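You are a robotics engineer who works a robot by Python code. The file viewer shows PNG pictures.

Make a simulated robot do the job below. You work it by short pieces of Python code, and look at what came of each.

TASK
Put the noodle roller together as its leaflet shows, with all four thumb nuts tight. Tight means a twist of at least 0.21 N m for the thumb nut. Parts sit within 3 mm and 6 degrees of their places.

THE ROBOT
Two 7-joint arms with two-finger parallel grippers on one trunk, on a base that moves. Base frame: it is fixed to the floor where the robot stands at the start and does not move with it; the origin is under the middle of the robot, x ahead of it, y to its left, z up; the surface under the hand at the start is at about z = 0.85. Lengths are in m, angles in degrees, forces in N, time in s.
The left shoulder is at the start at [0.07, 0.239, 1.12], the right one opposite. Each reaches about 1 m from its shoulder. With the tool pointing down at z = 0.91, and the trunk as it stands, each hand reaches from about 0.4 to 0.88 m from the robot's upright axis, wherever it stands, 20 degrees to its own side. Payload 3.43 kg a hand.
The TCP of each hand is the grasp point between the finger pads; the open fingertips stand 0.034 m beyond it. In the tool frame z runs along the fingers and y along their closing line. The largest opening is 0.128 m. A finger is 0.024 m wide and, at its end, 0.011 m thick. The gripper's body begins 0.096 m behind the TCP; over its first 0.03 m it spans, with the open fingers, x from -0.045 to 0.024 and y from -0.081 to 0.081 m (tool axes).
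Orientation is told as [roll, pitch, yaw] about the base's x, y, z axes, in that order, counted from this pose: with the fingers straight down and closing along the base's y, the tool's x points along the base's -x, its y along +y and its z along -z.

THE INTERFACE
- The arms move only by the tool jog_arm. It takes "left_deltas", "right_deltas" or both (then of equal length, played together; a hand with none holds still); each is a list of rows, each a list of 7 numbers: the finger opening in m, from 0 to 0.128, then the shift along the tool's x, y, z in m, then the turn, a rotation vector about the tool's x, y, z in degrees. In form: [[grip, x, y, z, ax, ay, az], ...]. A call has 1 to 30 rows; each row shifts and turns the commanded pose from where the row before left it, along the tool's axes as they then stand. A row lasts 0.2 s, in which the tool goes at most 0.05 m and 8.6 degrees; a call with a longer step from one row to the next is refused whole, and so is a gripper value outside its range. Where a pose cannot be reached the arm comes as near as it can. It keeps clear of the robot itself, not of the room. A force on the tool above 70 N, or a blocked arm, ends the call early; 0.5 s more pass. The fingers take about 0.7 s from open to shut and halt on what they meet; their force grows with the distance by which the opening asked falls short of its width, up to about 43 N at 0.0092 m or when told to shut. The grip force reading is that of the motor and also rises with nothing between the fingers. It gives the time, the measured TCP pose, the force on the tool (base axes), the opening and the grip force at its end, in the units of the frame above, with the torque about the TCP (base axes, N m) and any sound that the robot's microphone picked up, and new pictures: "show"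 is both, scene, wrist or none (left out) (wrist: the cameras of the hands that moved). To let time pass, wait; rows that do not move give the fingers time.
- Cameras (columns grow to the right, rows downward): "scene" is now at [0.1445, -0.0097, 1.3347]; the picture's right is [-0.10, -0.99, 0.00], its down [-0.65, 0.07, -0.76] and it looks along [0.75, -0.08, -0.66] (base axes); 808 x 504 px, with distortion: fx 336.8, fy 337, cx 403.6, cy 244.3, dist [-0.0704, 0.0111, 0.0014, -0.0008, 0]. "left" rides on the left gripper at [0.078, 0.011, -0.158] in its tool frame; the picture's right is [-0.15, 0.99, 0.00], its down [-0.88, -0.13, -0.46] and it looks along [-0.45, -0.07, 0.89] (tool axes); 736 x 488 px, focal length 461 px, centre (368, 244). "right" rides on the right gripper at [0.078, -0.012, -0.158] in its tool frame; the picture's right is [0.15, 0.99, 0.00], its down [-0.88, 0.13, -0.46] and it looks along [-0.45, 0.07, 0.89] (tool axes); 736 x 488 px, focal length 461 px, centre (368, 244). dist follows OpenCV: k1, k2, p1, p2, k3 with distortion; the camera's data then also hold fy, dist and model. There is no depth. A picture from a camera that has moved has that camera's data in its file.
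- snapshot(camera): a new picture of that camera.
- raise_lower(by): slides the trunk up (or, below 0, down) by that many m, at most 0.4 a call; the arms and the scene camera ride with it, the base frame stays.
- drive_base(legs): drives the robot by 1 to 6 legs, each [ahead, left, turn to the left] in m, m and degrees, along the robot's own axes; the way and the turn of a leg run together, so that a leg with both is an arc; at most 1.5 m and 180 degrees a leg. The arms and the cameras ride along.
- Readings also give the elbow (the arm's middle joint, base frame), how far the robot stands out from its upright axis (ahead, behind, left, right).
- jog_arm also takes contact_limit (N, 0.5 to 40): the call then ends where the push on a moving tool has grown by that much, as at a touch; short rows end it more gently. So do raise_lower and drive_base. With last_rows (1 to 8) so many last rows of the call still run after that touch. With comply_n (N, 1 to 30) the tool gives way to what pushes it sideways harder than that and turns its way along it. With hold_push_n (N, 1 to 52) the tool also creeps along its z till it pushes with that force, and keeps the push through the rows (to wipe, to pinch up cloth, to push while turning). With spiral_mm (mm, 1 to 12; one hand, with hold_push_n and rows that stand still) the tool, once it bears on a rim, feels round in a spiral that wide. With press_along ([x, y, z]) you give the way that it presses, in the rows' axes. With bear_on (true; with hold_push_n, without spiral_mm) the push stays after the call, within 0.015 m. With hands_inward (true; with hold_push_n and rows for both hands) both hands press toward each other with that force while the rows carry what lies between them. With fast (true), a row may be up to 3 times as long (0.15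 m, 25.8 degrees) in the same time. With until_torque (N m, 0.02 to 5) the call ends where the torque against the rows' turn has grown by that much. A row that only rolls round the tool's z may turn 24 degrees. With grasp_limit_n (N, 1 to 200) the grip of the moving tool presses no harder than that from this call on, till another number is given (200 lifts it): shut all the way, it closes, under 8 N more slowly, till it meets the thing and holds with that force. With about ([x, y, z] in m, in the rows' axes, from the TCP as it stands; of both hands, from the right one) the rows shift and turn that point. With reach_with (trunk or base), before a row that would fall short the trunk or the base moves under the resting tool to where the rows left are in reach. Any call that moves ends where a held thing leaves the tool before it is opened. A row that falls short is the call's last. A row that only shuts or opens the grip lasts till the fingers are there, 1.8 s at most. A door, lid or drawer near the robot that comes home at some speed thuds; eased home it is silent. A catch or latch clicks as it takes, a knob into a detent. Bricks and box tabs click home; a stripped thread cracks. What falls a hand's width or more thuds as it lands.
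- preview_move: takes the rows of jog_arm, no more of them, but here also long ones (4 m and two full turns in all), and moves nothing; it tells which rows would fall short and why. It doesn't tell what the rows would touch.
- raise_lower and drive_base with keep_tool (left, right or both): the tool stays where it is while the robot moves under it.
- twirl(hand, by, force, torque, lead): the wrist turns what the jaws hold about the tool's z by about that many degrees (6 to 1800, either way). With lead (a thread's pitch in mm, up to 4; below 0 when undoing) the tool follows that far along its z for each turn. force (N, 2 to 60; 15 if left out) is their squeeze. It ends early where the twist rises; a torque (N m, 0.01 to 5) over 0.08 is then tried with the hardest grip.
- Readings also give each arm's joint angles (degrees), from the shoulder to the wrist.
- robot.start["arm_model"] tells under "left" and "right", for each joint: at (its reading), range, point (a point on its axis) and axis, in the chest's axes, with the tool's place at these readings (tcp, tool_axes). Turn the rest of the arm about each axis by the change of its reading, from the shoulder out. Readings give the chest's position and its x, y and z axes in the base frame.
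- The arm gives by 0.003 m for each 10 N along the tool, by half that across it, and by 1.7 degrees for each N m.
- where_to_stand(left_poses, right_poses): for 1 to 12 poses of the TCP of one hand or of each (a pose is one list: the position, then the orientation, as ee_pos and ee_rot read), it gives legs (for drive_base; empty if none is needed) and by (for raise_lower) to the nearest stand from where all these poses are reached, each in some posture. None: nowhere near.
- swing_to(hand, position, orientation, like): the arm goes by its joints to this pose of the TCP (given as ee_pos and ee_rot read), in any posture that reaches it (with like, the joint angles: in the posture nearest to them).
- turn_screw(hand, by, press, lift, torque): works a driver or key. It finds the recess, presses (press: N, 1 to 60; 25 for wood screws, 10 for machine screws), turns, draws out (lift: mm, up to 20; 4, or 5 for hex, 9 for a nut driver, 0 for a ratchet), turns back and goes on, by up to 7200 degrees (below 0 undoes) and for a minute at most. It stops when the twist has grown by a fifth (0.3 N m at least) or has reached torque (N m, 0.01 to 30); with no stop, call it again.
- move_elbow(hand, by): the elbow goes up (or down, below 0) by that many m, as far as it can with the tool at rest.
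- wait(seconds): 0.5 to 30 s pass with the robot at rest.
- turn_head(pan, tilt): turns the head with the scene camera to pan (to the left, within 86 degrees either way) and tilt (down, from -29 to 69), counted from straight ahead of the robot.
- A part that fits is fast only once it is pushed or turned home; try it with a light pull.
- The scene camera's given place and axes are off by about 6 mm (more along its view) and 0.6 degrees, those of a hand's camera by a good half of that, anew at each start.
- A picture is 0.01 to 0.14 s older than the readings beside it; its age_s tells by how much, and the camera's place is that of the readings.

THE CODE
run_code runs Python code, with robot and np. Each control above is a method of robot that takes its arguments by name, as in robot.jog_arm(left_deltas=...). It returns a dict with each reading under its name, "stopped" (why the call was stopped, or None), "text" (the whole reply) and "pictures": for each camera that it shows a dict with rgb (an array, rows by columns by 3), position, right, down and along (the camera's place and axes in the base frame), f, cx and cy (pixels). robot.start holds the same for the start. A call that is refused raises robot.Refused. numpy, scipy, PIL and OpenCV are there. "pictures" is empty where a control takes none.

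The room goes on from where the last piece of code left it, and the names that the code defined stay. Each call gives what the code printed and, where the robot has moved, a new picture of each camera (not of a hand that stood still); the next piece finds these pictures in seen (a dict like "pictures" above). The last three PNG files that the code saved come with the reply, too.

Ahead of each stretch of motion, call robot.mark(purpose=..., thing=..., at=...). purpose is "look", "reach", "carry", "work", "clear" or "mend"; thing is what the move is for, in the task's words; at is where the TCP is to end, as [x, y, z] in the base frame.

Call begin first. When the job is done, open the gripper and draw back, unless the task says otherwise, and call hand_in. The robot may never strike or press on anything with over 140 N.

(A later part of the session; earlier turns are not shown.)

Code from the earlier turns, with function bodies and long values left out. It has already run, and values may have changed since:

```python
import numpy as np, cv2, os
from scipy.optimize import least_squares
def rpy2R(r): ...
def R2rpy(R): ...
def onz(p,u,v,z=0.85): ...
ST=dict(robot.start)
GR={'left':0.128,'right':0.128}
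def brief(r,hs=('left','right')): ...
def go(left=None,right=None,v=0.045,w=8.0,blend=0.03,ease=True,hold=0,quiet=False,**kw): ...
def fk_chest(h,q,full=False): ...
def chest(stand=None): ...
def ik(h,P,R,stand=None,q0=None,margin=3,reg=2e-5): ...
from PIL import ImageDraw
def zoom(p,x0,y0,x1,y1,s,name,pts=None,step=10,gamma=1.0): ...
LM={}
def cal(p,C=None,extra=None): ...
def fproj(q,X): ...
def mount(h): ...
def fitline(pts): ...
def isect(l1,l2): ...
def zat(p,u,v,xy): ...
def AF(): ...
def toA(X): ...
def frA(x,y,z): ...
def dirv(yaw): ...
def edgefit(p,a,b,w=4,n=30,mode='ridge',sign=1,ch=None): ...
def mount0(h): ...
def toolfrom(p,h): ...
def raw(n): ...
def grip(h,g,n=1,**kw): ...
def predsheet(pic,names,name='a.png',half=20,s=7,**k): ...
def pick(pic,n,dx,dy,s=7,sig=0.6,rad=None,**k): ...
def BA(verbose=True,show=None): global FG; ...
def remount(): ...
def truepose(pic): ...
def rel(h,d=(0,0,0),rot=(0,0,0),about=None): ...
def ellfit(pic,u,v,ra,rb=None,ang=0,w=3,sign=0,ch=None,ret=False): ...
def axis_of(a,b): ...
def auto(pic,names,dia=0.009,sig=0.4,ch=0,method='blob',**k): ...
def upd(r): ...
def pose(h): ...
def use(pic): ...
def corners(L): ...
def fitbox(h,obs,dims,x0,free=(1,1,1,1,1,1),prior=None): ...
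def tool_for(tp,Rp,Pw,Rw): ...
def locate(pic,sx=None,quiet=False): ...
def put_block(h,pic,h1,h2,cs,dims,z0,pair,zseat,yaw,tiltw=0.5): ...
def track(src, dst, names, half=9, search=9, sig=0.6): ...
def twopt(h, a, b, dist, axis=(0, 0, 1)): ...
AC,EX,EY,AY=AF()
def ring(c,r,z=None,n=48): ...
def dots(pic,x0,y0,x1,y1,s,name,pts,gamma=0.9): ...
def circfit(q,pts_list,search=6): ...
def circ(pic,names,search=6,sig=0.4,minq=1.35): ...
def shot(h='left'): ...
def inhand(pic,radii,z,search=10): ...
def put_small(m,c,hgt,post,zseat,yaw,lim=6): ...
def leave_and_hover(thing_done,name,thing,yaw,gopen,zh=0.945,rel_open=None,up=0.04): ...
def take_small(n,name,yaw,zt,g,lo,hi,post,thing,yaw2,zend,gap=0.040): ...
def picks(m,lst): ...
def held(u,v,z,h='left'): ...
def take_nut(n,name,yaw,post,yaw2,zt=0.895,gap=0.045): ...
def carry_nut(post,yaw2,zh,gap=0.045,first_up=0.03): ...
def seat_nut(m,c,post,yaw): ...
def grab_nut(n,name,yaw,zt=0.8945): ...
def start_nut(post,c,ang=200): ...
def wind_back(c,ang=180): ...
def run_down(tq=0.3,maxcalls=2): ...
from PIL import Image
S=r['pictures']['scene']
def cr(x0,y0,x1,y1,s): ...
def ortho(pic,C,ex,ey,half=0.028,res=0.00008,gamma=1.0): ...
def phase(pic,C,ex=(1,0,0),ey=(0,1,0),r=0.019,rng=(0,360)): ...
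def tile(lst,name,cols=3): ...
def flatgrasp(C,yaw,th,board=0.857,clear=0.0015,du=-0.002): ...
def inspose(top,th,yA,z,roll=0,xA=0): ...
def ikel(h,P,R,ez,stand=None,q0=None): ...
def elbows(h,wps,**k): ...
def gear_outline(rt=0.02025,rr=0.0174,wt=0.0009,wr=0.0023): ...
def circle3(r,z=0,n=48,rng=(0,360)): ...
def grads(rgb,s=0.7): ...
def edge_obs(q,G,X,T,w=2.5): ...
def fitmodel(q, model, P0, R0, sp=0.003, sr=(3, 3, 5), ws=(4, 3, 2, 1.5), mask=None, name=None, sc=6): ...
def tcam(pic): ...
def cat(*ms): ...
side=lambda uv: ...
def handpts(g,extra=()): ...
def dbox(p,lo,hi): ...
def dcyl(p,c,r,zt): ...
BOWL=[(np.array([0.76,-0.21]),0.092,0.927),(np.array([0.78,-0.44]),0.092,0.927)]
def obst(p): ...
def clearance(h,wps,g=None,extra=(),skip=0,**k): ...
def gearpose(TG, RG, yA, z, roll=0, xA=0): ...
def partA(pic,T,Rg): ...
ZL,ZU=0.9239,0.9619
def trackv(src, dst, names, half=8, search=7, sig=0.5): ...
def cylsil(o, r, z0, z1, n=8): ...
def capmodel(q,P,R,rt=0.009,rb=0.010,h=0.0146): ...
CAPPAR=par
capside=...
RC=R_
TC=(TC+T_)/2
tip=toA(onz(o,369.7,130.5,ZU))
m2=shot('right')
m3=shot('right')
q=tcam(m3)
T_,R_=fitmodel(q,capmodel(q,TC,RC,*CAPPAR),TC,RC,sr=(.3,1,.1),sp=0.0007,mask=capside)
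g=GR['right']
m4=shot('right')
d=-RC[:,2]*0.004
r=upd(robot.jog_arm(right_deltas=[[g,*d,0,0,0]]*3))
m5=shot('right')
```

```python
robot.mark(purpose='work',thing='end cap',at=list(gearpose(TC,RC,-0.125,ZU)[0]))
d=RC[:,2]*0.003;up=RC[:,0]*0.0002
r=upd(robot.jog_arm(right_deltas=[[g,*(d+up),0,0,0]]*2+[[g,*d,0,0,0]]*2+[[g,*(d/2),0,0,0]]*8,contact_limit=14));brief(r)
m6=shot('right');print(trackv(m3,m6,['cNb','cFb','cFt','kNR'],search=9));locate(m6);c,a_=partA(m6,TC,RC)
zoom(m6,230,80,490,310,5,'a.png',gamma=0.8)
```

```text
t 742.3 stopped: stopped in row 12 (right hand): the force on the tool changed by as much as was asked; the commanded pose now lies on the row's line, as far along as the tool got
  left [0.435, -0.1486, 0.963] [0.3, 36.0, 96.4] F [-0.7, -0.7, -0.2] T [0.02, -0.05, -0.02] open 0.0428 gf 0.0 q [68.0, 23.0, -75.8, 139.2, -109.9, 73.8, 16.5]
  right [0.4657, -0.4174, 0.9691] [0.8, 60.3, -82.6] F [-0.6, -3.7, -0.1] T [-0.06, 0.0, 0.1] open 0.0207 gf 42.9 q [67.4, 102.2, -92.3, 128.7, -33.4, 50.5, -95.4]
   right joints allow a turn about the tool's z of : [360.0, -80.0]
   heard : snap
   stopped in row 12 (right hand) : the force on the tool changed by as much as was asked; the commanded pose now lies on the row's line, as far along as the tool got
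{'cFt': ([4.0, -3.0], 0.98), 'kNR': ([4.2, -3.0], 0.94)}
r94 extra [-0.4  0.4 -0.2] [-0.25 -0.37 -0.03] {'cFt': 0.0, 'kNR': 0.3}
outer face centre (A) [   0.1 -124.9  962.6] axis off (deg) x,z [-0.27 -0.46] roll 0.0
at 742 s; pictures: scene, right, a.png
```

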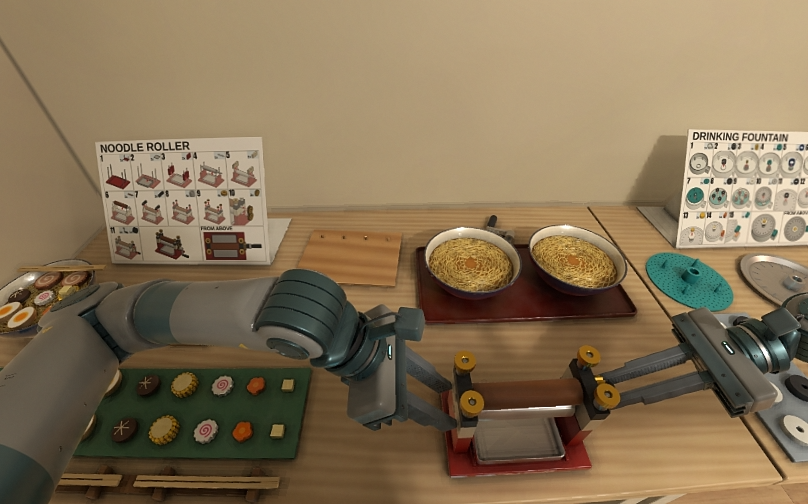

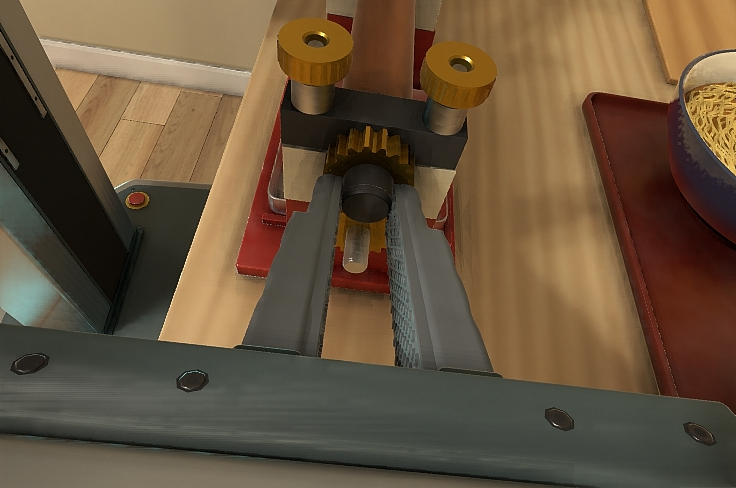

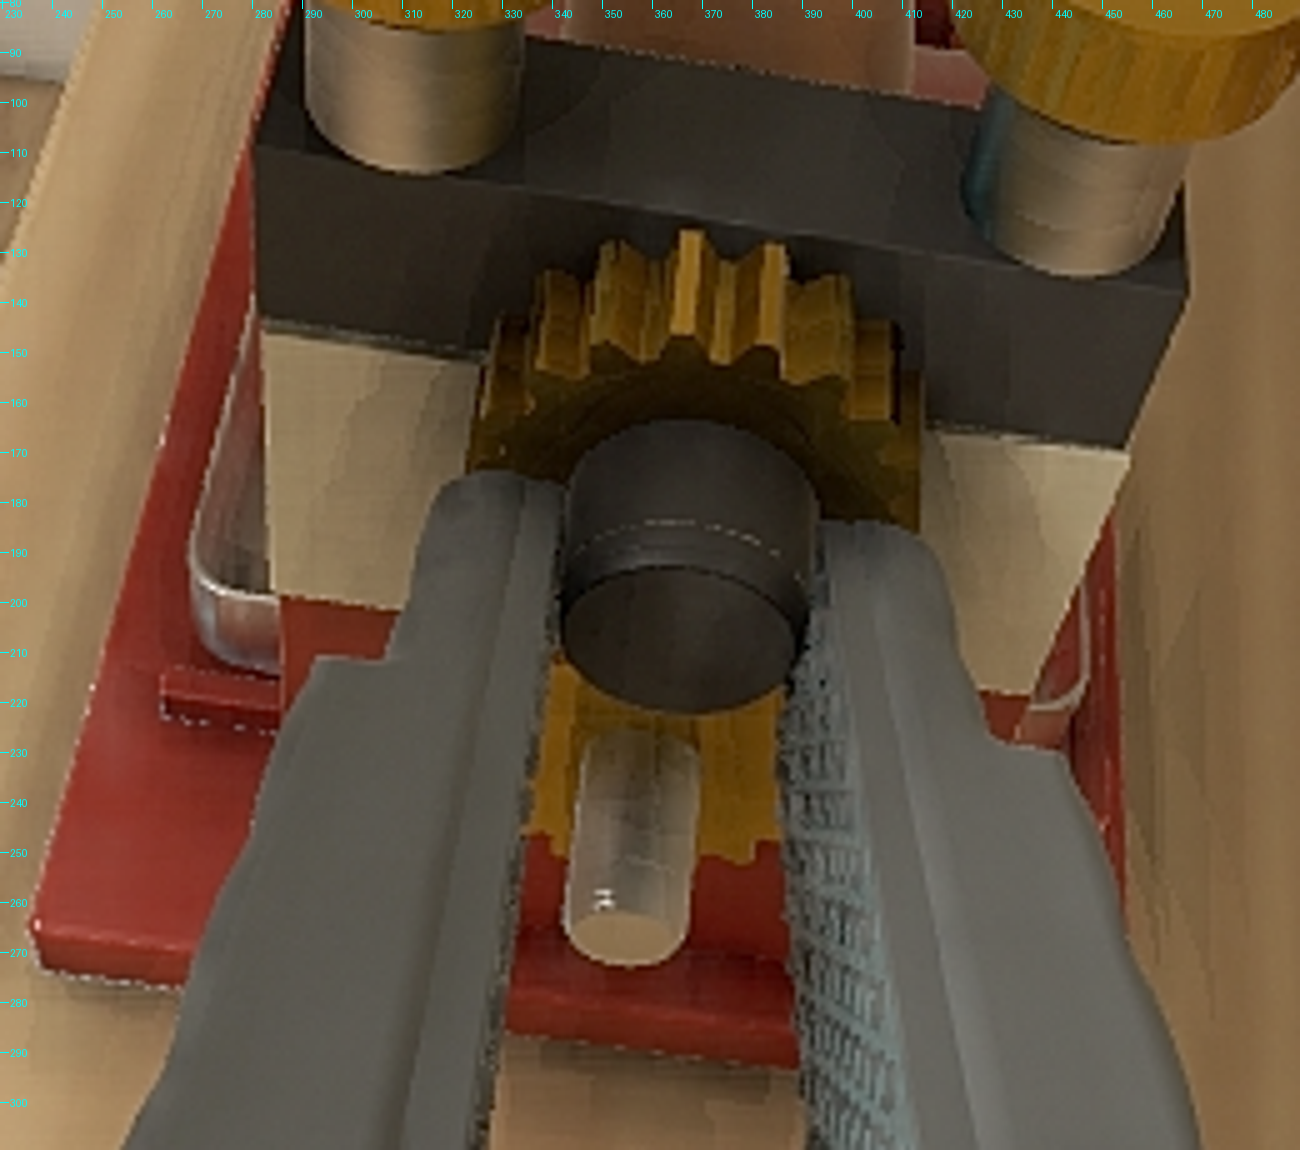

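```python
def lightpull(axis,first=0.002,step=0.0007,target=2.0,maxn=7,wdir=None):
    g=GR['right'];wdir=EY if wdir is None else wdir
    for i in range(maxn):
        d=-np.array(axis)*(first if i==0 else step)
        r=upd(robot.jog_arm(right_deltas=[[g,*d,0,0,0],[g,0,0,0,0,0,0],[g,0,0,0,0,0,0]]))
        F=np.array(r['right_force'])@wdir;Fm=np.array(r['right_mean force'])@wdir
        print(i,(toA(r['right_ee_pos'])*1e3).round(1),'F',round(F,1),'mean',round(Fm,1),r.get('heard'))
        if r.get('heard') or (F+Fm)/2>target: break
    return r
r=lightpull(RC[:,2])
m7=shot('right');zoom(m7,230,80,490,310,5,'a.png',gamma=0.8)
```

```text
0 [   1.1 -143.6  969.1] F 1.6 mean 0.4 None
1 [   1.1 -143.7  969.1] F 2.0 mean 2.1 None
at 744 s; pictures: scene, a.png
```

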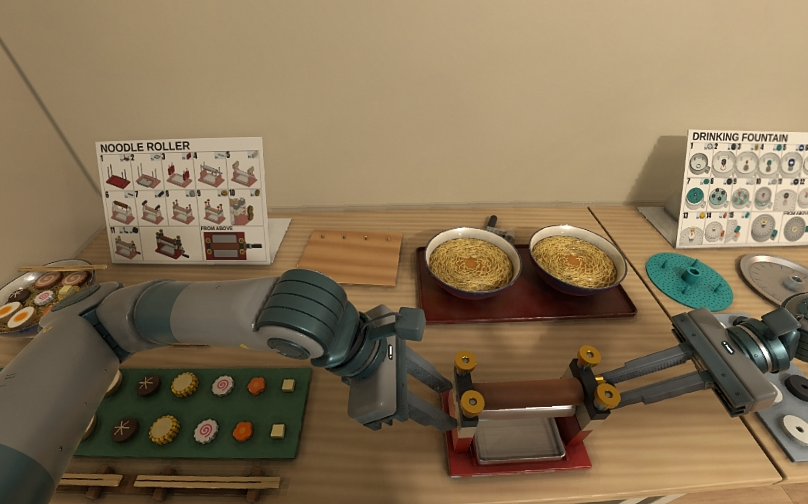

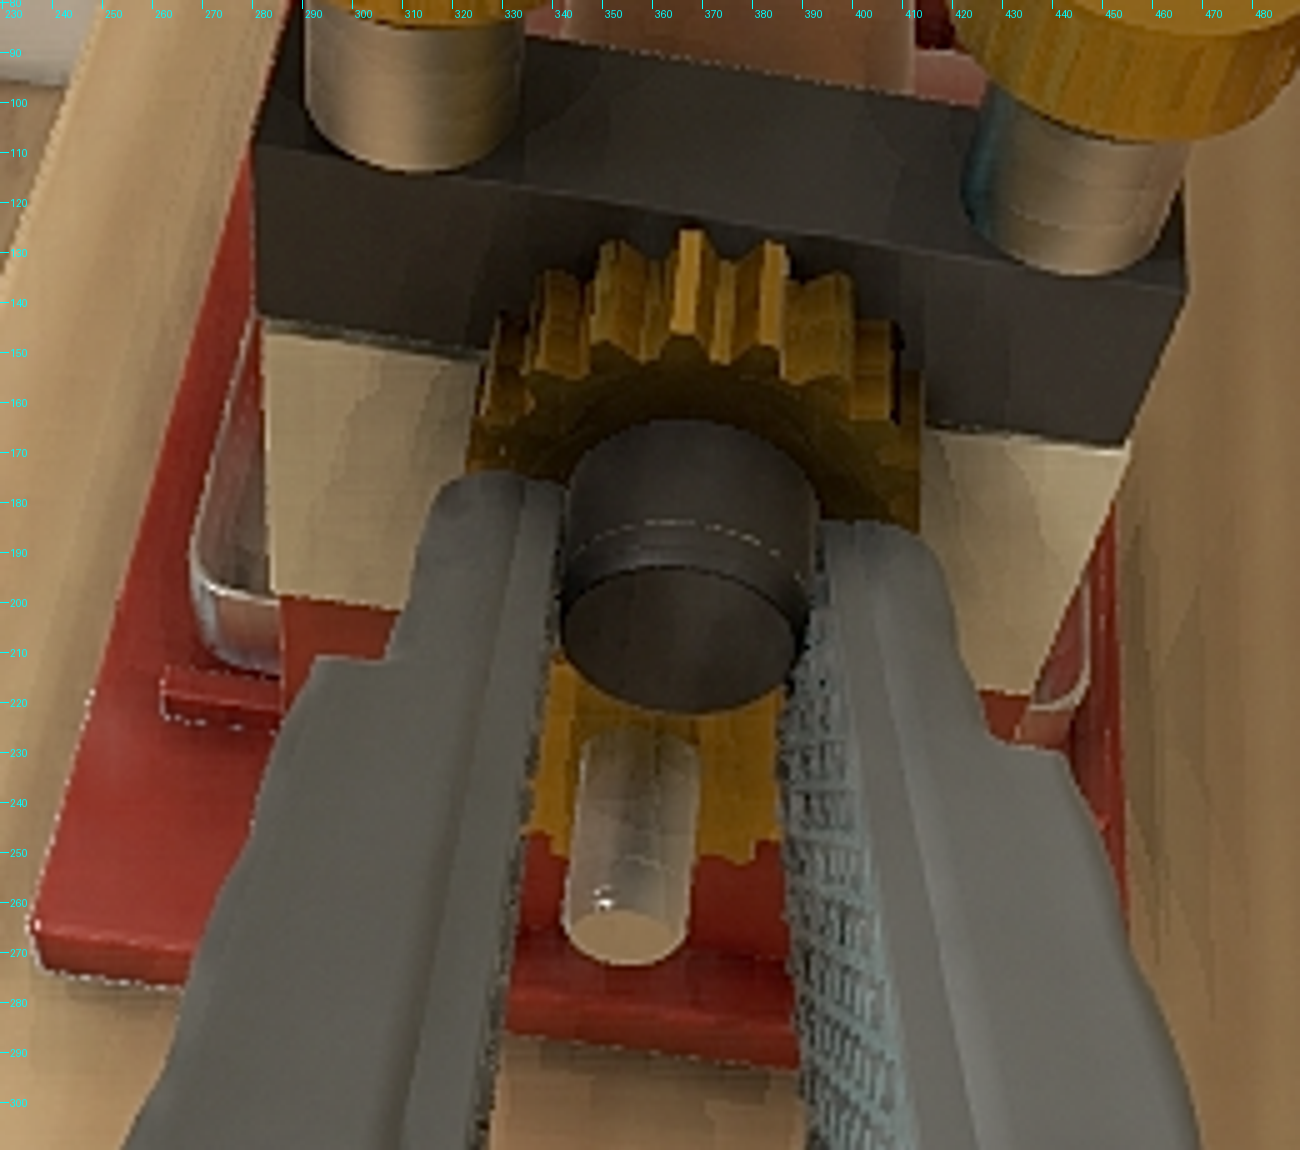

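```python
def overlay(q,pts,name,box=None,s=2,gamma=0.9):
    I=Image.fromarray((255*(q['rgb']/255.)**gamma).astype(np.uint8));box=box or (0,0,I.width,I.height)
    I=I.crop(box).resize((int((box[2]-box[0])*s),int((box[3]-box[1])*s)),Image.BICUBIC);d=ImageDraw.Draw(I)
    for col,X in zip([(0,255,0),(255,0,255),(0,255,255),(255,255,0)]*3,pts):
        for u,v in fproj(q,X):
            a,b=(u-box[0]+.5)*s,(v-box[1]+.5)*s;d.ellipse([a-2,b-2,a+2,b+2],fill=col)
    I.save(name)
rims=[ring(np.r_[c,0],r_,z,72) for c,r_,z in BOWL]
overlay(cal('r66'),rims,'a.png',s=1.5)
overlay(cal('s10'),rims,'b.png',box=(400,190,660,330),s=5)
S2=dict(S);S2['cam']='scene';q=cal(S2)
Pl=np.array([0.4709,-0.1856,1.099]);Rl=rpy2R([0,0,110]);H=handpts(0.0264);H[-4:-2,1]*=-1
overlay(q,[Pl+H[:32,:3]@Rl.T,Pl+H[32:62,:3]@Rl.T,Pl+H[62:66,:3]@Rl.T,Pl+H[66:,:3]@Rl.T],'c.png',box=(240,40,460,370),s=3.5)
```

```text
at 744 s; pictures: a.png, b.png, c.png
```

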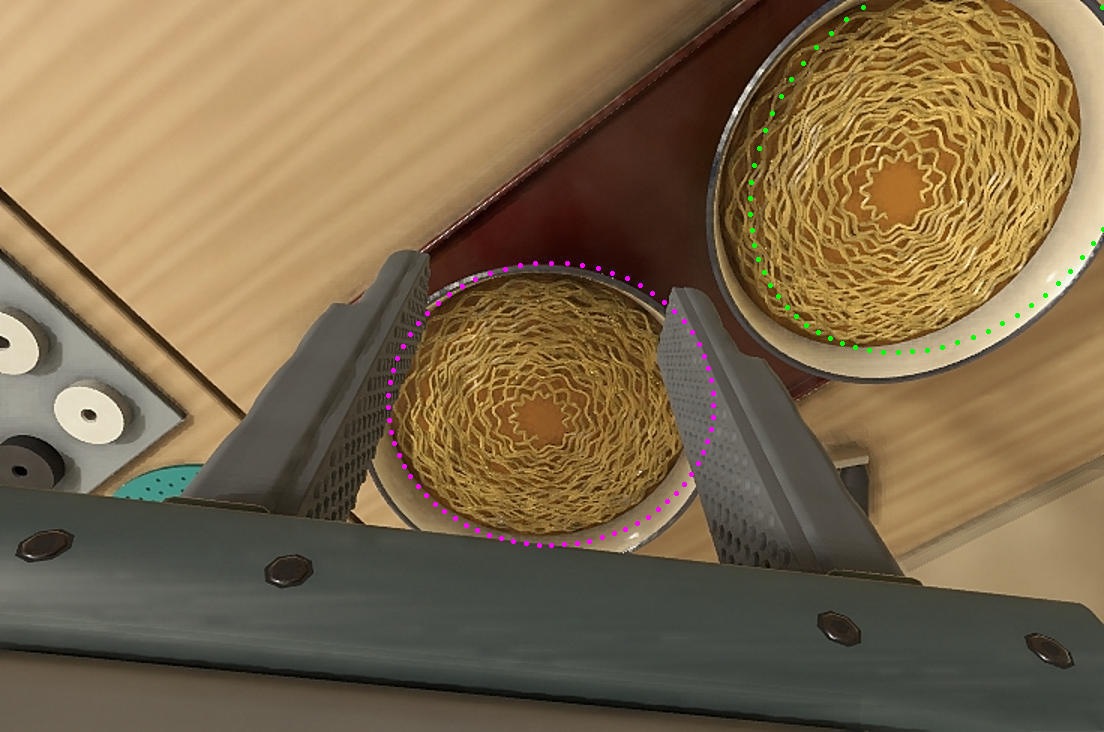

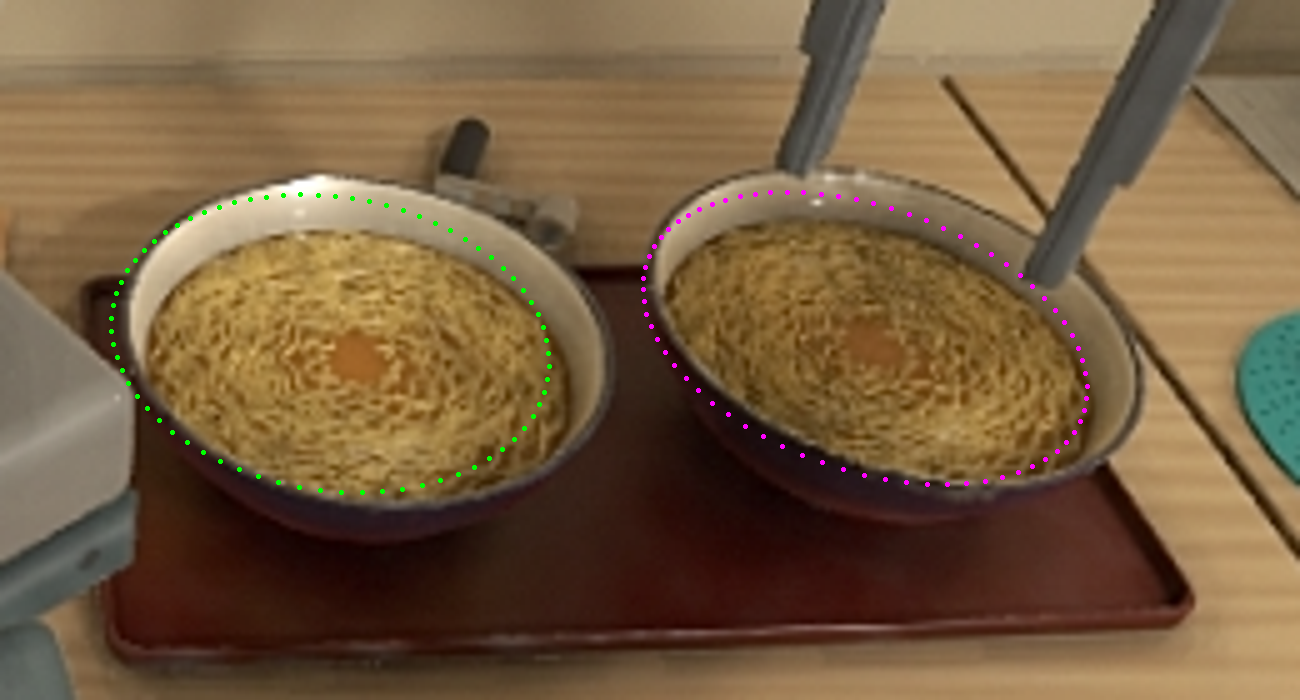

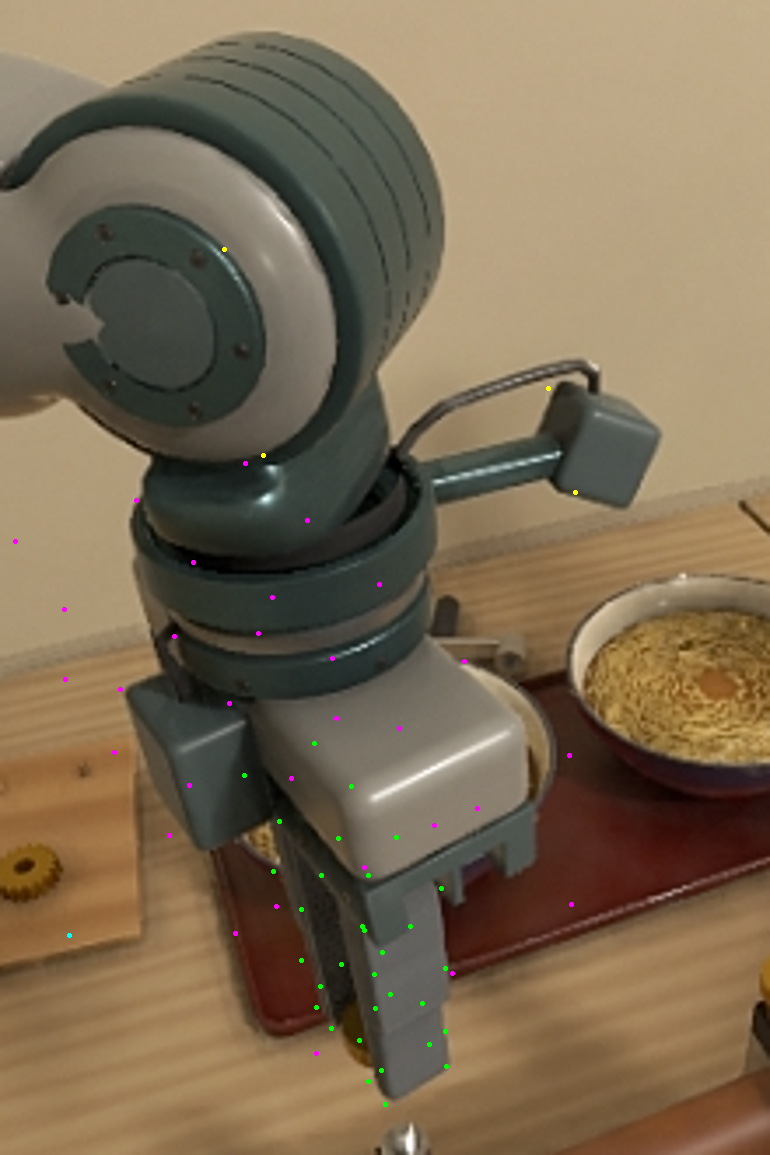

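```python
RP={0:dict(r66=[(706,215),(722,135),(770,55),(830,0),(720,290),(770,350),(860,383),(950,372),(1040,330),(1100,272)],s10=[(125,325),(160,240),(240,188),(330,174),(450,192),(560,255),(613,350),(580,445),(480,503),(370,512),(260,485),(170,420)]),
1:dict(r66=[(540,264),(470,277),(620,277),(665,303),(372,470),(405,520),(690,495),(640,545)],s10=[(645,290),(680,205),(760,170),(850,168),(1000,222),(1100,290),(1145,380),(1100,465),(980,498),(850,470),(740,410),(670,345)])}
for b in(0,1):
    obs=[(cal('r66'),u/1.5-.5,v/1.5-.5) for u,v in RP[b]['r66']]+[(cal('s10'),400+u/5-.5,190+v/5-.5) for u,v in RP[b]['s10']]
    s=least_squares(lambda x:[np.linalg.norm(onz(q,u,v,x[3])[:2]-x[:2])-x[2] for q,u,v in obs],np.r_[BOWL[b][0],0.1,0.927],loss='soft_l1',f_scale=0.002)
    print(s.x.round(4),np.abs(s.fun).max().round(4));BOWL[b]=(s.x[:2],s.x[2]+0.001,s.x[3]+0.002)
def handpts(g,extra=()):
    p=[]
    for z,t in[(0.034,0.011),(0.01,0.014),(-0.03,0.02),(-0.07,0.024)]:
        for x in(-.012,.012):
            for s in(-1,1): p+=[[x,s*g/2,z,0],[x,s*(g/2+t),z,0]]
    for z in(-0.096,-0.135):
        for x in(-.026,0,.026):
            for y in(-.081,-.04,0,.04,.081): p.append([x,y,z,0])
    for z in(-0.096,-0.14):
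        for y in(-.025,.025): p.append([-.048,y,z,0])
    p+=[[.08,-.012,-.162,.024],[.075,-.012,-.19,.015],[0,0,-.17,.045],[0,0,-.236,.066]]+list(extra)
    return np.array(p,float)
# tray under the bowls
tr=[onz(cal('s10'),400+u/5,190+v/5,0.866) for u,v in[(112,650),(1192,610),(82,285)]];print(np.round(tr,3))
A0=dirv(-18);ARM0=dirv(72);HB=np.array([0.911,-0.337,0.861])     # bore face centre
RK=np.array([ARM0,np.cross(A0,ARM0),A0]).T                      # crank frame: x along the arm, y up as it lies, z from the bore face to the back
RKf=np.array([[0,0,-1.],EX,-EY]).T;print(np.linalg.det(RK),np.linalg.det(RKf))
def crankgrasp(phi,cam='B',s=None,clear=0.0015):
    p=np.radians(phi);d=np.array([np.sin(p),-np.cos(p),0]);x=np.array([-np.cos(p),-np.sin(p),0])*(1 if cam=='B' else -1)
    Rt=np.array([x,np.cross(d,x),d]).T;h=0.011-clear
    s=s or (0.0135/np.cos(p)+h*np.tan(p))
    corner=np.array([s,-h,0.0245]);P=corner-Rt@[0.012*(1 if cam=='B' else -1),0,0.034];return P,Rt,s
for cam in'BA':
  for phi in(30,40,50):
    Pk,Rt,s_=crankgrasp(phi,cam);print(cam,phi,'s',round(s_,4))
    for nme,O,Rk in[('pick',HB,RK),('ins',frA(0,-0.111,ZL),RKf)]:
        P=O+Rk@Pk;R=Rk@Rt;H=handpts(0.02);W=P+H[:,:3]@R.T
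        print('  ',nme,P.round(3),R2rpy(R).round(0),{k:(round(float((d-H[:,3]).min()),3),int((d-H[:,3]).argmin())) for k,d in obst(W).items() if (d-H[:,3]).min()<0.04})
        for ez in(1.15,1.35): print('      ',*ikel('right',P,R,ez,None,[90,45,-90,90,-60,60,-100 if cam=='A' else 0]))
```

```text
[ 0.759  -0.2238  0.1028  0.9327] 0.0069
[ 0.7827 -0.4506  0.1023  0.9318] 0.0031
[[ 0.632 -0.126  0.866]
 [ 0.681 -0.57   0.866]
 [ 0.848 -0.102  0.866]]
0.9999999999999998 0.9999999999999998
B 30 s 0.0211
   pick [ 0.939 -0.331  0.887] [ -0. -30.  72.] {'table': (0.001, 4), 'wall': (0.032, 32), 'bowlR': (0.023, 46)}
       [ 82.  39. -93.  50. -64.  62. 122.] 0.0 [ 0.58 -0.54  1.15]
       [ 100.   32. -144.   51.  -14.   49.  103.] 0.0001 [ 0.6  -0.5   1.24]
   ins [ 0.49  -0.407  0.909] [ 0. 60.  6.] {'table': (0.032, 0), 'bowlR': (0.028, 69), 'frame': (0.01, 23), 'shafts': (0.006, 14)}
       [  81.   56. -105.  104.  -52.  106. -126.] 0.0 [ 0.52 -0.65  1.15]
       [ 106.   45. -144.  104.  -41.   89. -142.] 0.0 [ 0.56 -0.59  1.26]
B 40 s 0.0256
   pick [ 0.938 -0.332  0.885] [  0. -40.  72.] {'table': (0.002, 4), 'wall': (0.038, 32), 'bowlR': (0.008, 66)}
       [  83.   42. -100.   51.  -47.   54.  111.] 0.0 [ 0.57 -0.56  1.15]
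       [  98.   35. -144.   51.   -0.   47.   90.] 0.0001 [ 0.59 -0.52  1.22]
   ins [ 0.488 -0.407  0.911] [ 0. 50.  6.] {'table': (0.03, 0), 'frame': (0.009, 23), 'shafts': (0.005, 14)}
       [  80.   60.  -98.  111.  -59.  104. -122.] 0.0 [ 0.5  -0.67  1.15]
       [ 111.   48. -144.  111.  -47.   82. -138.] 0.0 [ 0.54 -0.61  1.28]
B 50 s 0.0323
   pick [ 0.939 -0.331  0.883] [  0. -50.  72.] {'table': (0.002, 4), 'bowlR': (-0.009, 46)}
       [  83.   43. -109.   50.  -23.   50.   95.] 0.0 [ 0.57 -0.57  1.15]
       [  95.   37. -144.   50.   15.   49.   77.] 0.0001 [ 0.59 -0.53  1.2 ]
   ins [ 0.485 -0.407  0.91 ] [-0. 40.  6.] {'table': (0.026, 0), 'frame': (0.01, 23), 'shafts': (0.008, 14)}
       [  78.   63.  -93.  118.  -66.  101. -118.] 0.0 [ 0.48 -0.68  1.15]
       [ 115.   52. -144.  118.  -55.   76. -132.] 0.0 [ 0.52 -0.64  1.29]
A 30 s 0.0211
   pick [ 0.939 -0.331  0.887] [   0.   30. -108.] {'table': (0.001, 0), 'wall': (0.032, 46), 'bowlR': (0.016, 62)}
       [ 82.  39. -93.  50. -64.  62. -58.] 0.0 [ 0.58 -0.54  1.15]
       [ 100.   32. -144.   51.  -14.   49.  -77.] 0.0001 [ 0.6  -0.5   1.24]
   ins [ 0.49  -0.407  0.909] [   0.  -60. -174.] {'table': (0.032, 4), 'bowlR': (0.004, 67), 'frame': (0.01, 17), 'shafts': (0.006, 8)}
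       [  81.   56. -105.  104.  -52.  106.   54.] 0.0 [ 0.52 -0.65  1.15]
       [ 106.   45. -144.  104.  -41.   89.   38.] 0.0 [ 0.56 -0.59  1.26]
A 40 s 0.0256
   pick [ 0.938 -0.332  0.885] [   0.   40. -108.] {'table': (0.002, 0), 'wall': (0.038, 46), 'bowlR': (0.003, 62)}
       [  83.   42. -100.   51.  -47.   54.  -69.] 0.0 [ 0.57 -0.56  1.15]
       [  98.   35. -144.   51.   -0.   47.  -90.] 0.0001 [ 0.59 -0.52  1.22]
   ins [ 0.488 -0.407  0.911] [   0.  -50. -174.] {'table': (0.03, 4), 'bowlR': (0.02, 66), 'frame': (0.009, 17), 'shafts': (0.005, 8)}
       [ 80.  60. -98. 111. -59. 104.  58.] 0.0 [ 0.5  -0.67  1.15]
       [ 111.   48. -144.  111.  -47.   82.   42.] 0.0 [ 0.54 -0.61  1.28]
A 50 s 0.0323
   pick [ 0.939 -0.331  0.883] [   0.   50. -108.] {'table': (0.002, 0), 'bowlR': (-0.009, 32)}
       [  83.   43. -110.   50.  -23.   50.  -85.] 0.0 [ 0.57 -0.57  1.15]
       [  95.   37. -144.   50.   15.   49. -103.] 0.0001 [ 0.59 -0.53  1.2 ]
   ins [ 0.485 -0.407  0.91 ] [   0.  -40. -174.] {'table': (0.026, 4), 'frame': (0.01, 17), 'shafts': (0.008, 8)}
       [ 78.  63. -93. 118. -66. 101.  62.] 0.0 [ 0.48 -0.69  1.15]
       [ 115.   52. -144.  118.  -55.   76.   48.] 0.0 [ 0.52 -0.64  1.29]
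at 744 s; pictures: none, as the robot has not moved
```

```python
print('wall',[onz(cal('s10'),u,v,0.85).round(3) for u,v in[(480,206),(520,205.5),(570,205)]])
PHI=33
Pk,Rt,s_=crankgrasp(PHI,'B');PgK=HB+RK@Pk;RgK=RK@Rt;print(PgK,R2rpy(RgK),s_)
def fkw(h,q):
    c,Rc=chest();p,r,pts,axs=fk_chest(h,np.array(q,float),True);return Rc@p+c,Rc@r,Rc@pts[3]+c
def swingcheck(q0,q1,g=0.04):
    P0=fkw('right',q0)[0];P1=fkw('right',q1)[0];u=(P1-P0)/np.linalg.norm(P1-P0);best={};dev=0;zmin=9
    for t in np.linspace(0,1,21):
        p,r_,el=fkw('right',q0+(q1-q0)*t);H=handpts(g);W=p+H[:,:3]@r_.T
        e=p-P0;e=e-u*np.clip(e@u,0,np.linalg.norm(P1-P0));dev=max(dev,np.linalg.norm(e));zmin=min(zmin,p[2])
        for nme,d in obst(W).items():
            d=(d-H[:,3]).min()
            if nme not in best or d<best[nme]: best[nme]=round(float(d),3)
    print('  dev',round(dev,3),'zmin',round(zmin,3),best)
P,R=pose('right')
for Ps,Rs in[(P-R[:,2]*0.07+[0,0,0.03],R),(np.array([0.53,-0.5,1.08]),rpy2R([0,45,-80]))]:
    q0=ik('right',Ps,Rs)[0];print('start',Ps.round(3),q0)
    for Pe,Re in[(PgK+[-0.01,0,0.10],RgK),(PgK+[-0.08,-0.02,0.17],RgK),(PgK+[-0.15,-0.05,0.2],RgK)]:
        q1,e,el=ikel('right',Pe,Re,1.22,None,[85,45,-100,60,120,-60,-60]);print(' end',Pe.round(3),q1,e,el);swingcheck(q0,q1)
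print(ikel('right',frA(0,-0.111,ZL)+RKf@Pk,RKf@Rt,1.2,None,[85,55,-110,104,128,-100,54]))
```

```text
wall [array([ 1.063, -0.278,  0.85 ]), array([ 1.075, -0.397,  0.85 ]), array([ 1.091, -0.55 ,  0.85 ])]
[ 0.9386 -0.3314  0.8866] [  0. -33.  72.] 0.022266276588661642
start [ 0.473 -0.478  1.034] [ 71. 107. -85. 122. -29.  66. -93.]
 end [ 0.929 -0.331  0.987] [  95.   44. -104.   58.  125.  -62.  -55.] 0.0 [ 0.57 -0.57  1.22]
  dev 0.187 zmin 0.967 {'table': 0.071, 'wall': 0.007, 'bowlL': 0.073, 'bowlR': 0.047, 'frame': 0.063, 'shafts': 0.059, 'other': 0.144, 'tub': 0.159}
 end [ 0.859 -0.351  1.057] [ 94.  55. -88.  78. 112. -70. -40.] 0.0 [ 0.53 -0.64  1.22]
  dev 0.177 zmin 1.032 {'table': 0.152, 'wall': 0.054, 'bowlL': 0.091, 'bowlR': 0.071, 'frame': 0.062, 'shafts': 0.059, 'other': 0.182, 'tub': 0.174}
 end [ 0.789 -0.381  1.087] [ 95.  65. -84.  93. 110. -73. -33.] 0.0 [ 0.48 -0.69  1.22]
  dev 0.161 zmin 1.032 {'table': 0.155, 'wall': 0.108, 'bowlL': 0.122, 'bowlR': 0.101, 'frame': 0.061, 'shafts': 0.059, 'other': 0.182, 'tub': 0.176}
start [ 0.53 -0.5   1.08] [ 77.  99. -71. 115. -43.  81. -73.]
 end [ 0.929 -0.331  0.987] [  95.   44. -104.   58.  125.  -62.  -55.] 0.0 [ 0.57 -0.57  1.22]
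  dev 0.24 zmin 0.983 {'table': 0.093, 'wall': -0.025, 'bowlL': 0.073, 'bowlR': 0.068, 'frame': 0.108, 'shafts': 0.121, 'other': 0.216, 'tub': 0.25}
 end [ 0.859 -0.351  1.057] [ 94.  55. -88.  78. 112. -70. -40.] 0.0 [ 0.53 -0.64  1.22]
  dev 0.243 zmin 1.055 {'table': 0.168, 'wall': 0.028, 'bowlL': 0.091, 'bowlR': 0.088, 'frame': 0.109, 'shafts': 0.121, 'other': 0.239, 'tub': 0.262}
 end [ 0.789 -0.381  1.087] [ 95.  65. -84.  93. 110. -73. -33.] 0.0 [ 0.48 -0.69  1.22]
  dev 0.232 zmin 1.08 {'table': 0.197, 'wall': 0.086, 'bowlL': 0.122, 'bowlR': 0.115, 'frame': 0.108, 'shafts': 0.121, 'other': 0.239, 'tub': 0.262}
(array([  94.,   54., -122.,  106.,  130.,  -98.,   49.]), 0.0, array([ 0.53, -0.64,  1.2 ]))
at 744 s; pictures: none, as the robot has not moved
```

```python
P,R=pose('right')
Ps=P-R[:,2]*0.06+[0,-0.01,0.065]
robot.mark(purpose='clear',thing='end cap',at=list(Ps))
r=upd(robot.jog_arm(right_deltas=[[0.036,0,0,0,0,0,0]]));GR['right']=0.036;print(r.get('heard'))
m8=shot('right');zoom(m8,230,80,490,310,5,'a.png',gamma=0.8)
P,R=pose('right')
r=go(right=[(P-R[:,2]*0.04,R),(Ps,R)],v=0.04)
m9=shot('right')
q0=np.array(ST['right_joint angles'])
for Pe in[PgK+[-0.08,-0.02,0.17],PgK+[-0.11,-0.04,0.18]]:
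    for ez in(1.18,1.22,1.26):
        q1,e,el=ikel('right',Pe,RgK,ez,None,[85,45,-100,60,120,-60,-60]);print(' end',Pe.round(3),q1,e,el);swingcheck(q0,q1)
```

```text
None
t 746.0 stopped: None
  right [0.4707, -0.4811, 1.0638] [0.4, 60.4, -82.8] F [-0.3, 0.6, 0.2] T [-0.03, 0.03, -0.02] open 0.036 gf 0.1 q [71.0, 109.6, -80.0, 122.6, -27.0, 68.9, -90.2]
   right joints allow a turn about the tool's z of : [340.0, -90.0]
 end [ 0.859 -0.351  1.057] [ 84.  54. -71.  79. 103. -77. -37.] 0.0 [ 0.53 -0.63  1.18]
  dev 0.217 zmin 1.054 {'table': 0.164, 'wall': 0.049, 'bowlL': 0.089, 'bowlR': 0.082, 'frame': 0.086, 'shafts': 0.088, 'other': 0.207, 'tub': 0.2}
 end [ 0.859 -0.351  1.057] [ 94.  55. -88.  79. 112. -69. -39.] 0.0 [ 0.53 -0.64  1.22]
  dev 0.197 zmin 1.052 {'table': 0.16, 'wall': 0.055, 'bowlL': 0.09, 'bowlR': 0.079, 'frame': 0.085, 'shafts': 0.088, 'other': 0.207, 'tub': 0.196}
 end [ 0.859 -0.351  1.057] [ 105.   54. -106.   79.  121.  -63.  -43.] 0.0 [ 0.52 -0.64  1.26]
  dev 0.172 zmin 1.045 {'table': 0.152, 'wall': 0.062, 'bowlL': 0.09, 'bowlR': 0.071, 'frame': 0.084, 'shafts': 0.088, 'other': 0.206, 'tub': 0.189}
 end [ 0.829 -0.371  1.067] [ 83.  59. -69.  85. 104. -78. -35.] 0.0 [ 0.51 -0.66  1.18]
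  dev 0.204 zmin 1.063 {'table': 0.173, 'wall': 0.074, 'bowlL': 0.101, 'bowlR': 0.089, 'frame': 0.086, 'shafts': 0.088, 'other': 0.207, 'tub': 0.201}
 end [ 0.829 -0.371  1.067] [ 95.  60. -87.  85. 111. -71. -37.] 0.0 [ 0.5  -0.67  1.22]
  dev 0.184 zmin 1.064 {'table': 0.172, 'wall': 0.079, 'bowlL': 0.105, 'bowlR': 0.088, 'frame': 0.085, 'shafts': 0.088, 'other': 0.207, 'tub': 0.198}
 end [ 0.829 -0.371  1.067] [ 106.   59. -105.   85.  119.  -64.  -41.] 0.0 [ 0.5  -0.67  1.26]
  dev 0.164 zmin 1.053 {'table': 0.16, 'wall': 0.085, 'bowlL': 0.098, 'bowlR': 0.076, 'frame': 0.084, 'shafts': 0.088, 'other': 0.207, 'tub': 0.191}
at 746 s; pictures: scene, right, a.png
```

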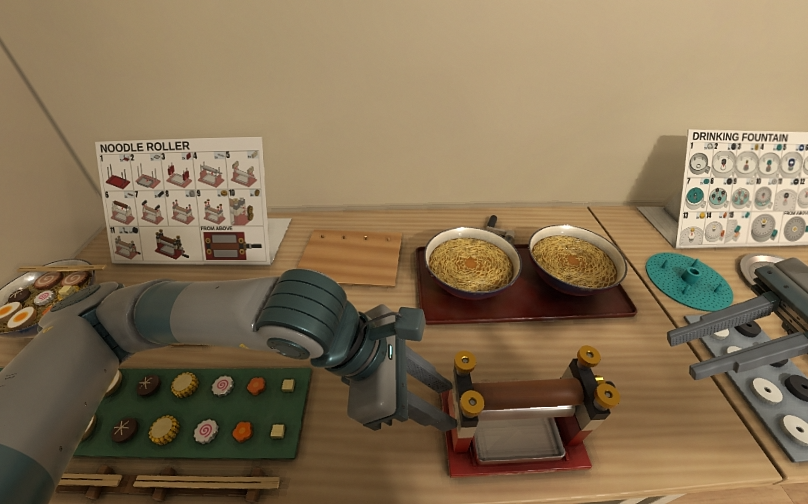

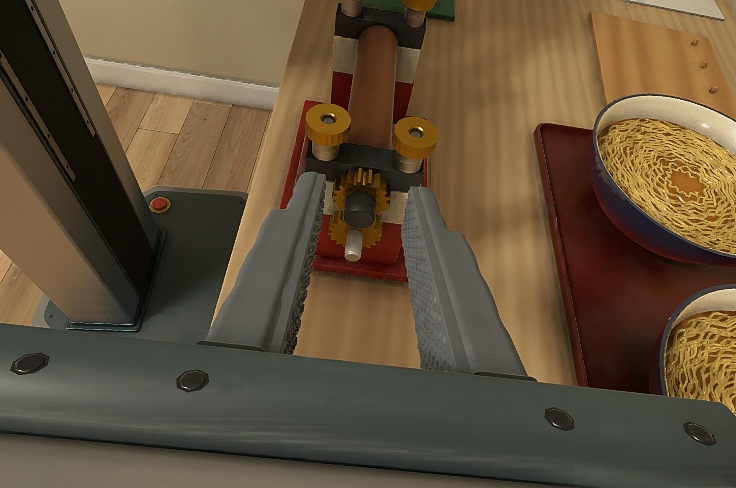

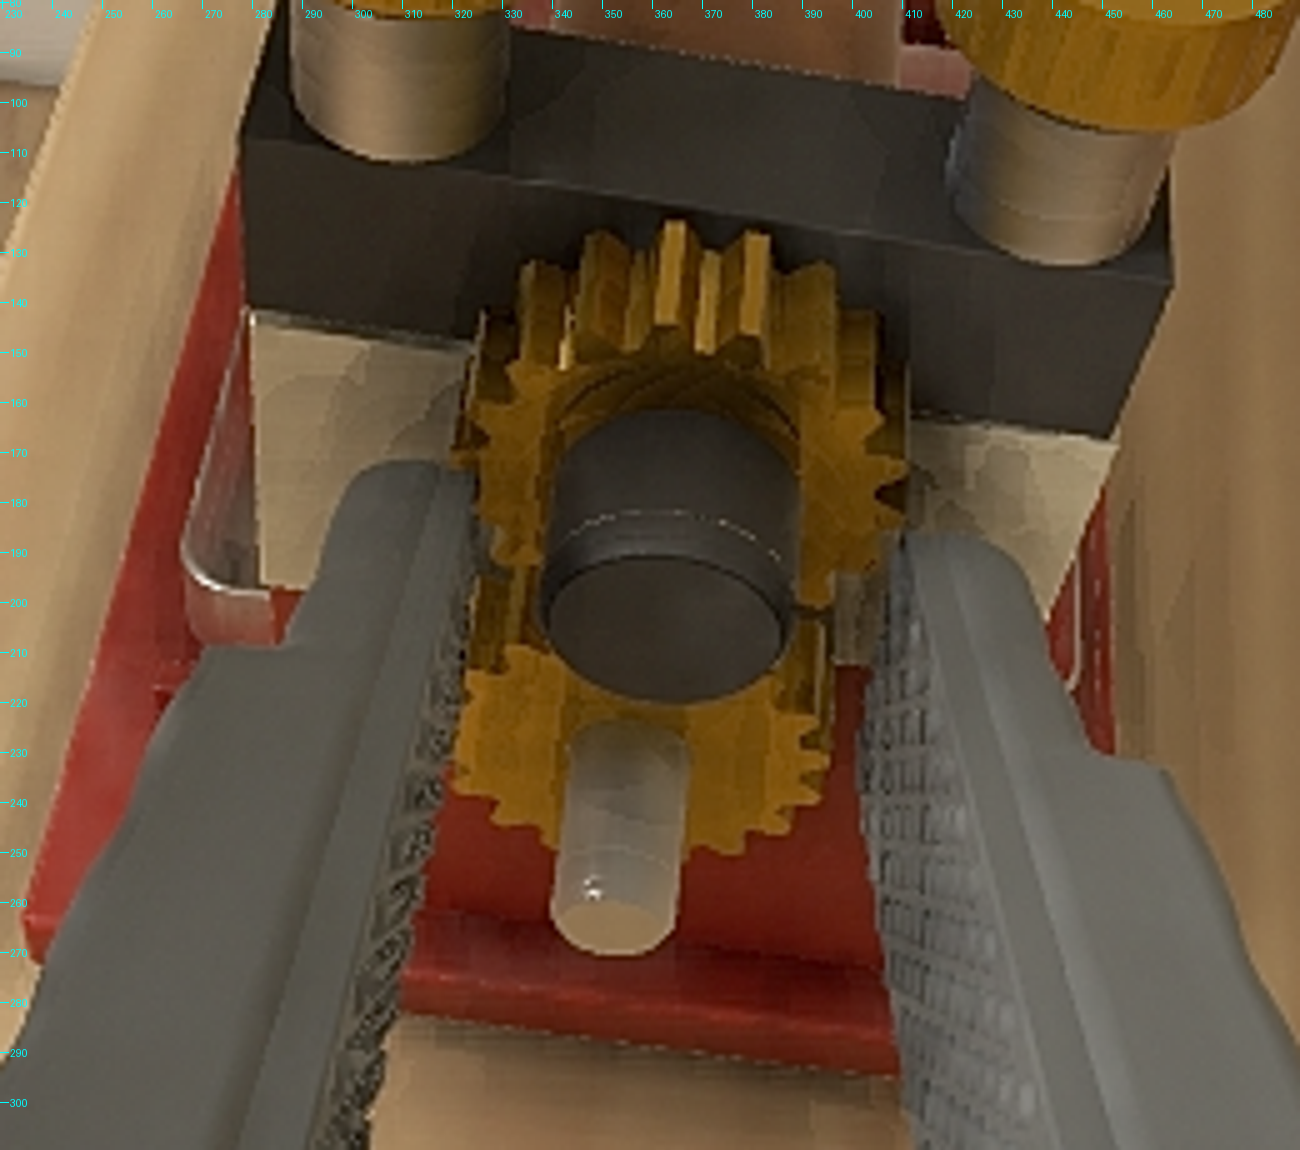

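```python
Pe=PgK+[-0.09,-0.025,0.175]
q1,e,el=ikel('right',Pe,RgK,1.255,None,[104,56,-104,82,119,-64,-42]);print(q1);swingcheck(q0,q1)
robot.mark(purpose='reach',thing='crank',at=list(PgK))
try:
    r=upd(robot.swing_to(hand='right',position=[float(v) for v in Pe],orientation=[0,-PHI,72],like=[float(v) for v in q1]));brief(r);print(r['right_elbow'])
    n0=shot('right');print(n0)
except robot.Refused as e: print('refused',e)
```

```text
[ 104.   56. -103.   81.  119.  -64.  -41.]
  dev 0.172 zmin 1.053 {'table': 0.16, 'wall': 0.068, 'bowlL': 0.096, 'bowlR': 0.076, 'frame': 0.084, 'shafts': 0.088, 'other': 0.207, 'tub': 0.191}
t 751.0 stopped: None
  left [0.4359, -0.1478, 0.9631] [0.3, 36.0, 96.4] F [-0.5, -1.6, -0.5] T [0.0, 0.04, 0.0] open 0.0428 gf 0.0 q [68.0, 22.9, -76.1, 139.4, -110.3, 73.8, 16.8]
  right [0.8477, -0.3564, 1.0602] [0.1, -33.0, 72.1] F [-0.6, 0.3, -1.2] T [-0.03, -0.01, 0.0] open 0.036 gf 0.0 q [100.6, 57.2, -97.1, 82.5, 115.6, -65.9, -39.4]
[0.5153, -0.6513, 1.243]
r98
at 751 s; pictures: scene, right
```

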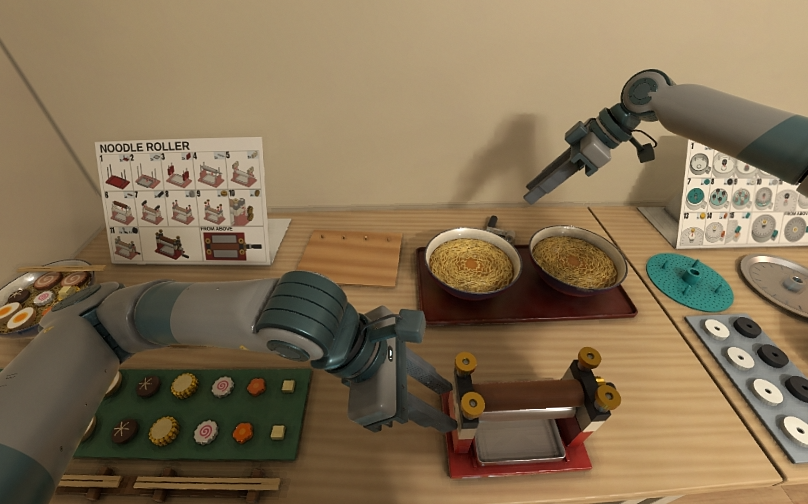

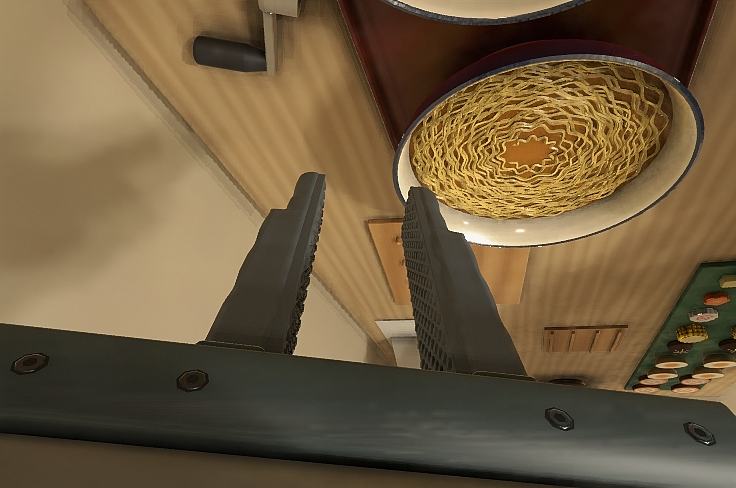

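```python
Ph=PgK-RgK[:,2]*0.06+[0,0,0.005]
wr=[(Ph-RgK[:,2]*0.03+[-0.01,0,0.015],RgK,0.028),(Ph,RgK,0.024)]
clearance('right',wr)
r=go(right=wr,v=0.04);print(r['right_elbow'])
n=shot('right');print(n)
zoom(n,220,60,480,260,5.5,'a.png',gamma=0.75)
zoom(n0,180,0,320,90,9,'b.png',gamma=0.75)
```

```text
right rows 5 ik err 0 end q [ 87.  46. -96.  57. 120. -63. -58.] elbow [ 0.57 -0.58  1.18] max step [4. 3. 1. 8. 2. 1. 5.]
   {'table': (0.057, 4, 4), 'wall': (0.044, 4, 32), 'bowlL': (0.076, 1, 7), 'bowlR': (0.038, 4, 23), 'frame': (0.2, 4, 70), 'shafts': (0.214, 4, 70), 'other': (0.204, 4, 66), 'tub': (0.244, 3, 70)}
t 752.8 stopped: None
  right [0.93, -0.3643, 0.9441] [0.0, -32.9, 72.1] F [-0.3, 0.8, 0.0] T [0.0, 0.05, -0.03] open 0.0242 gf 0.0 q [88.0, 46.7, -95.6, 58.6, 119.6, -62.7, -56.8]
   right joints allow a turn about the tool's z of : [240.0, -110.0]
[0.5654, -0.5869, 1.1856]
r99
at 753 s; pictures: scene, right, a.png, b.png
```

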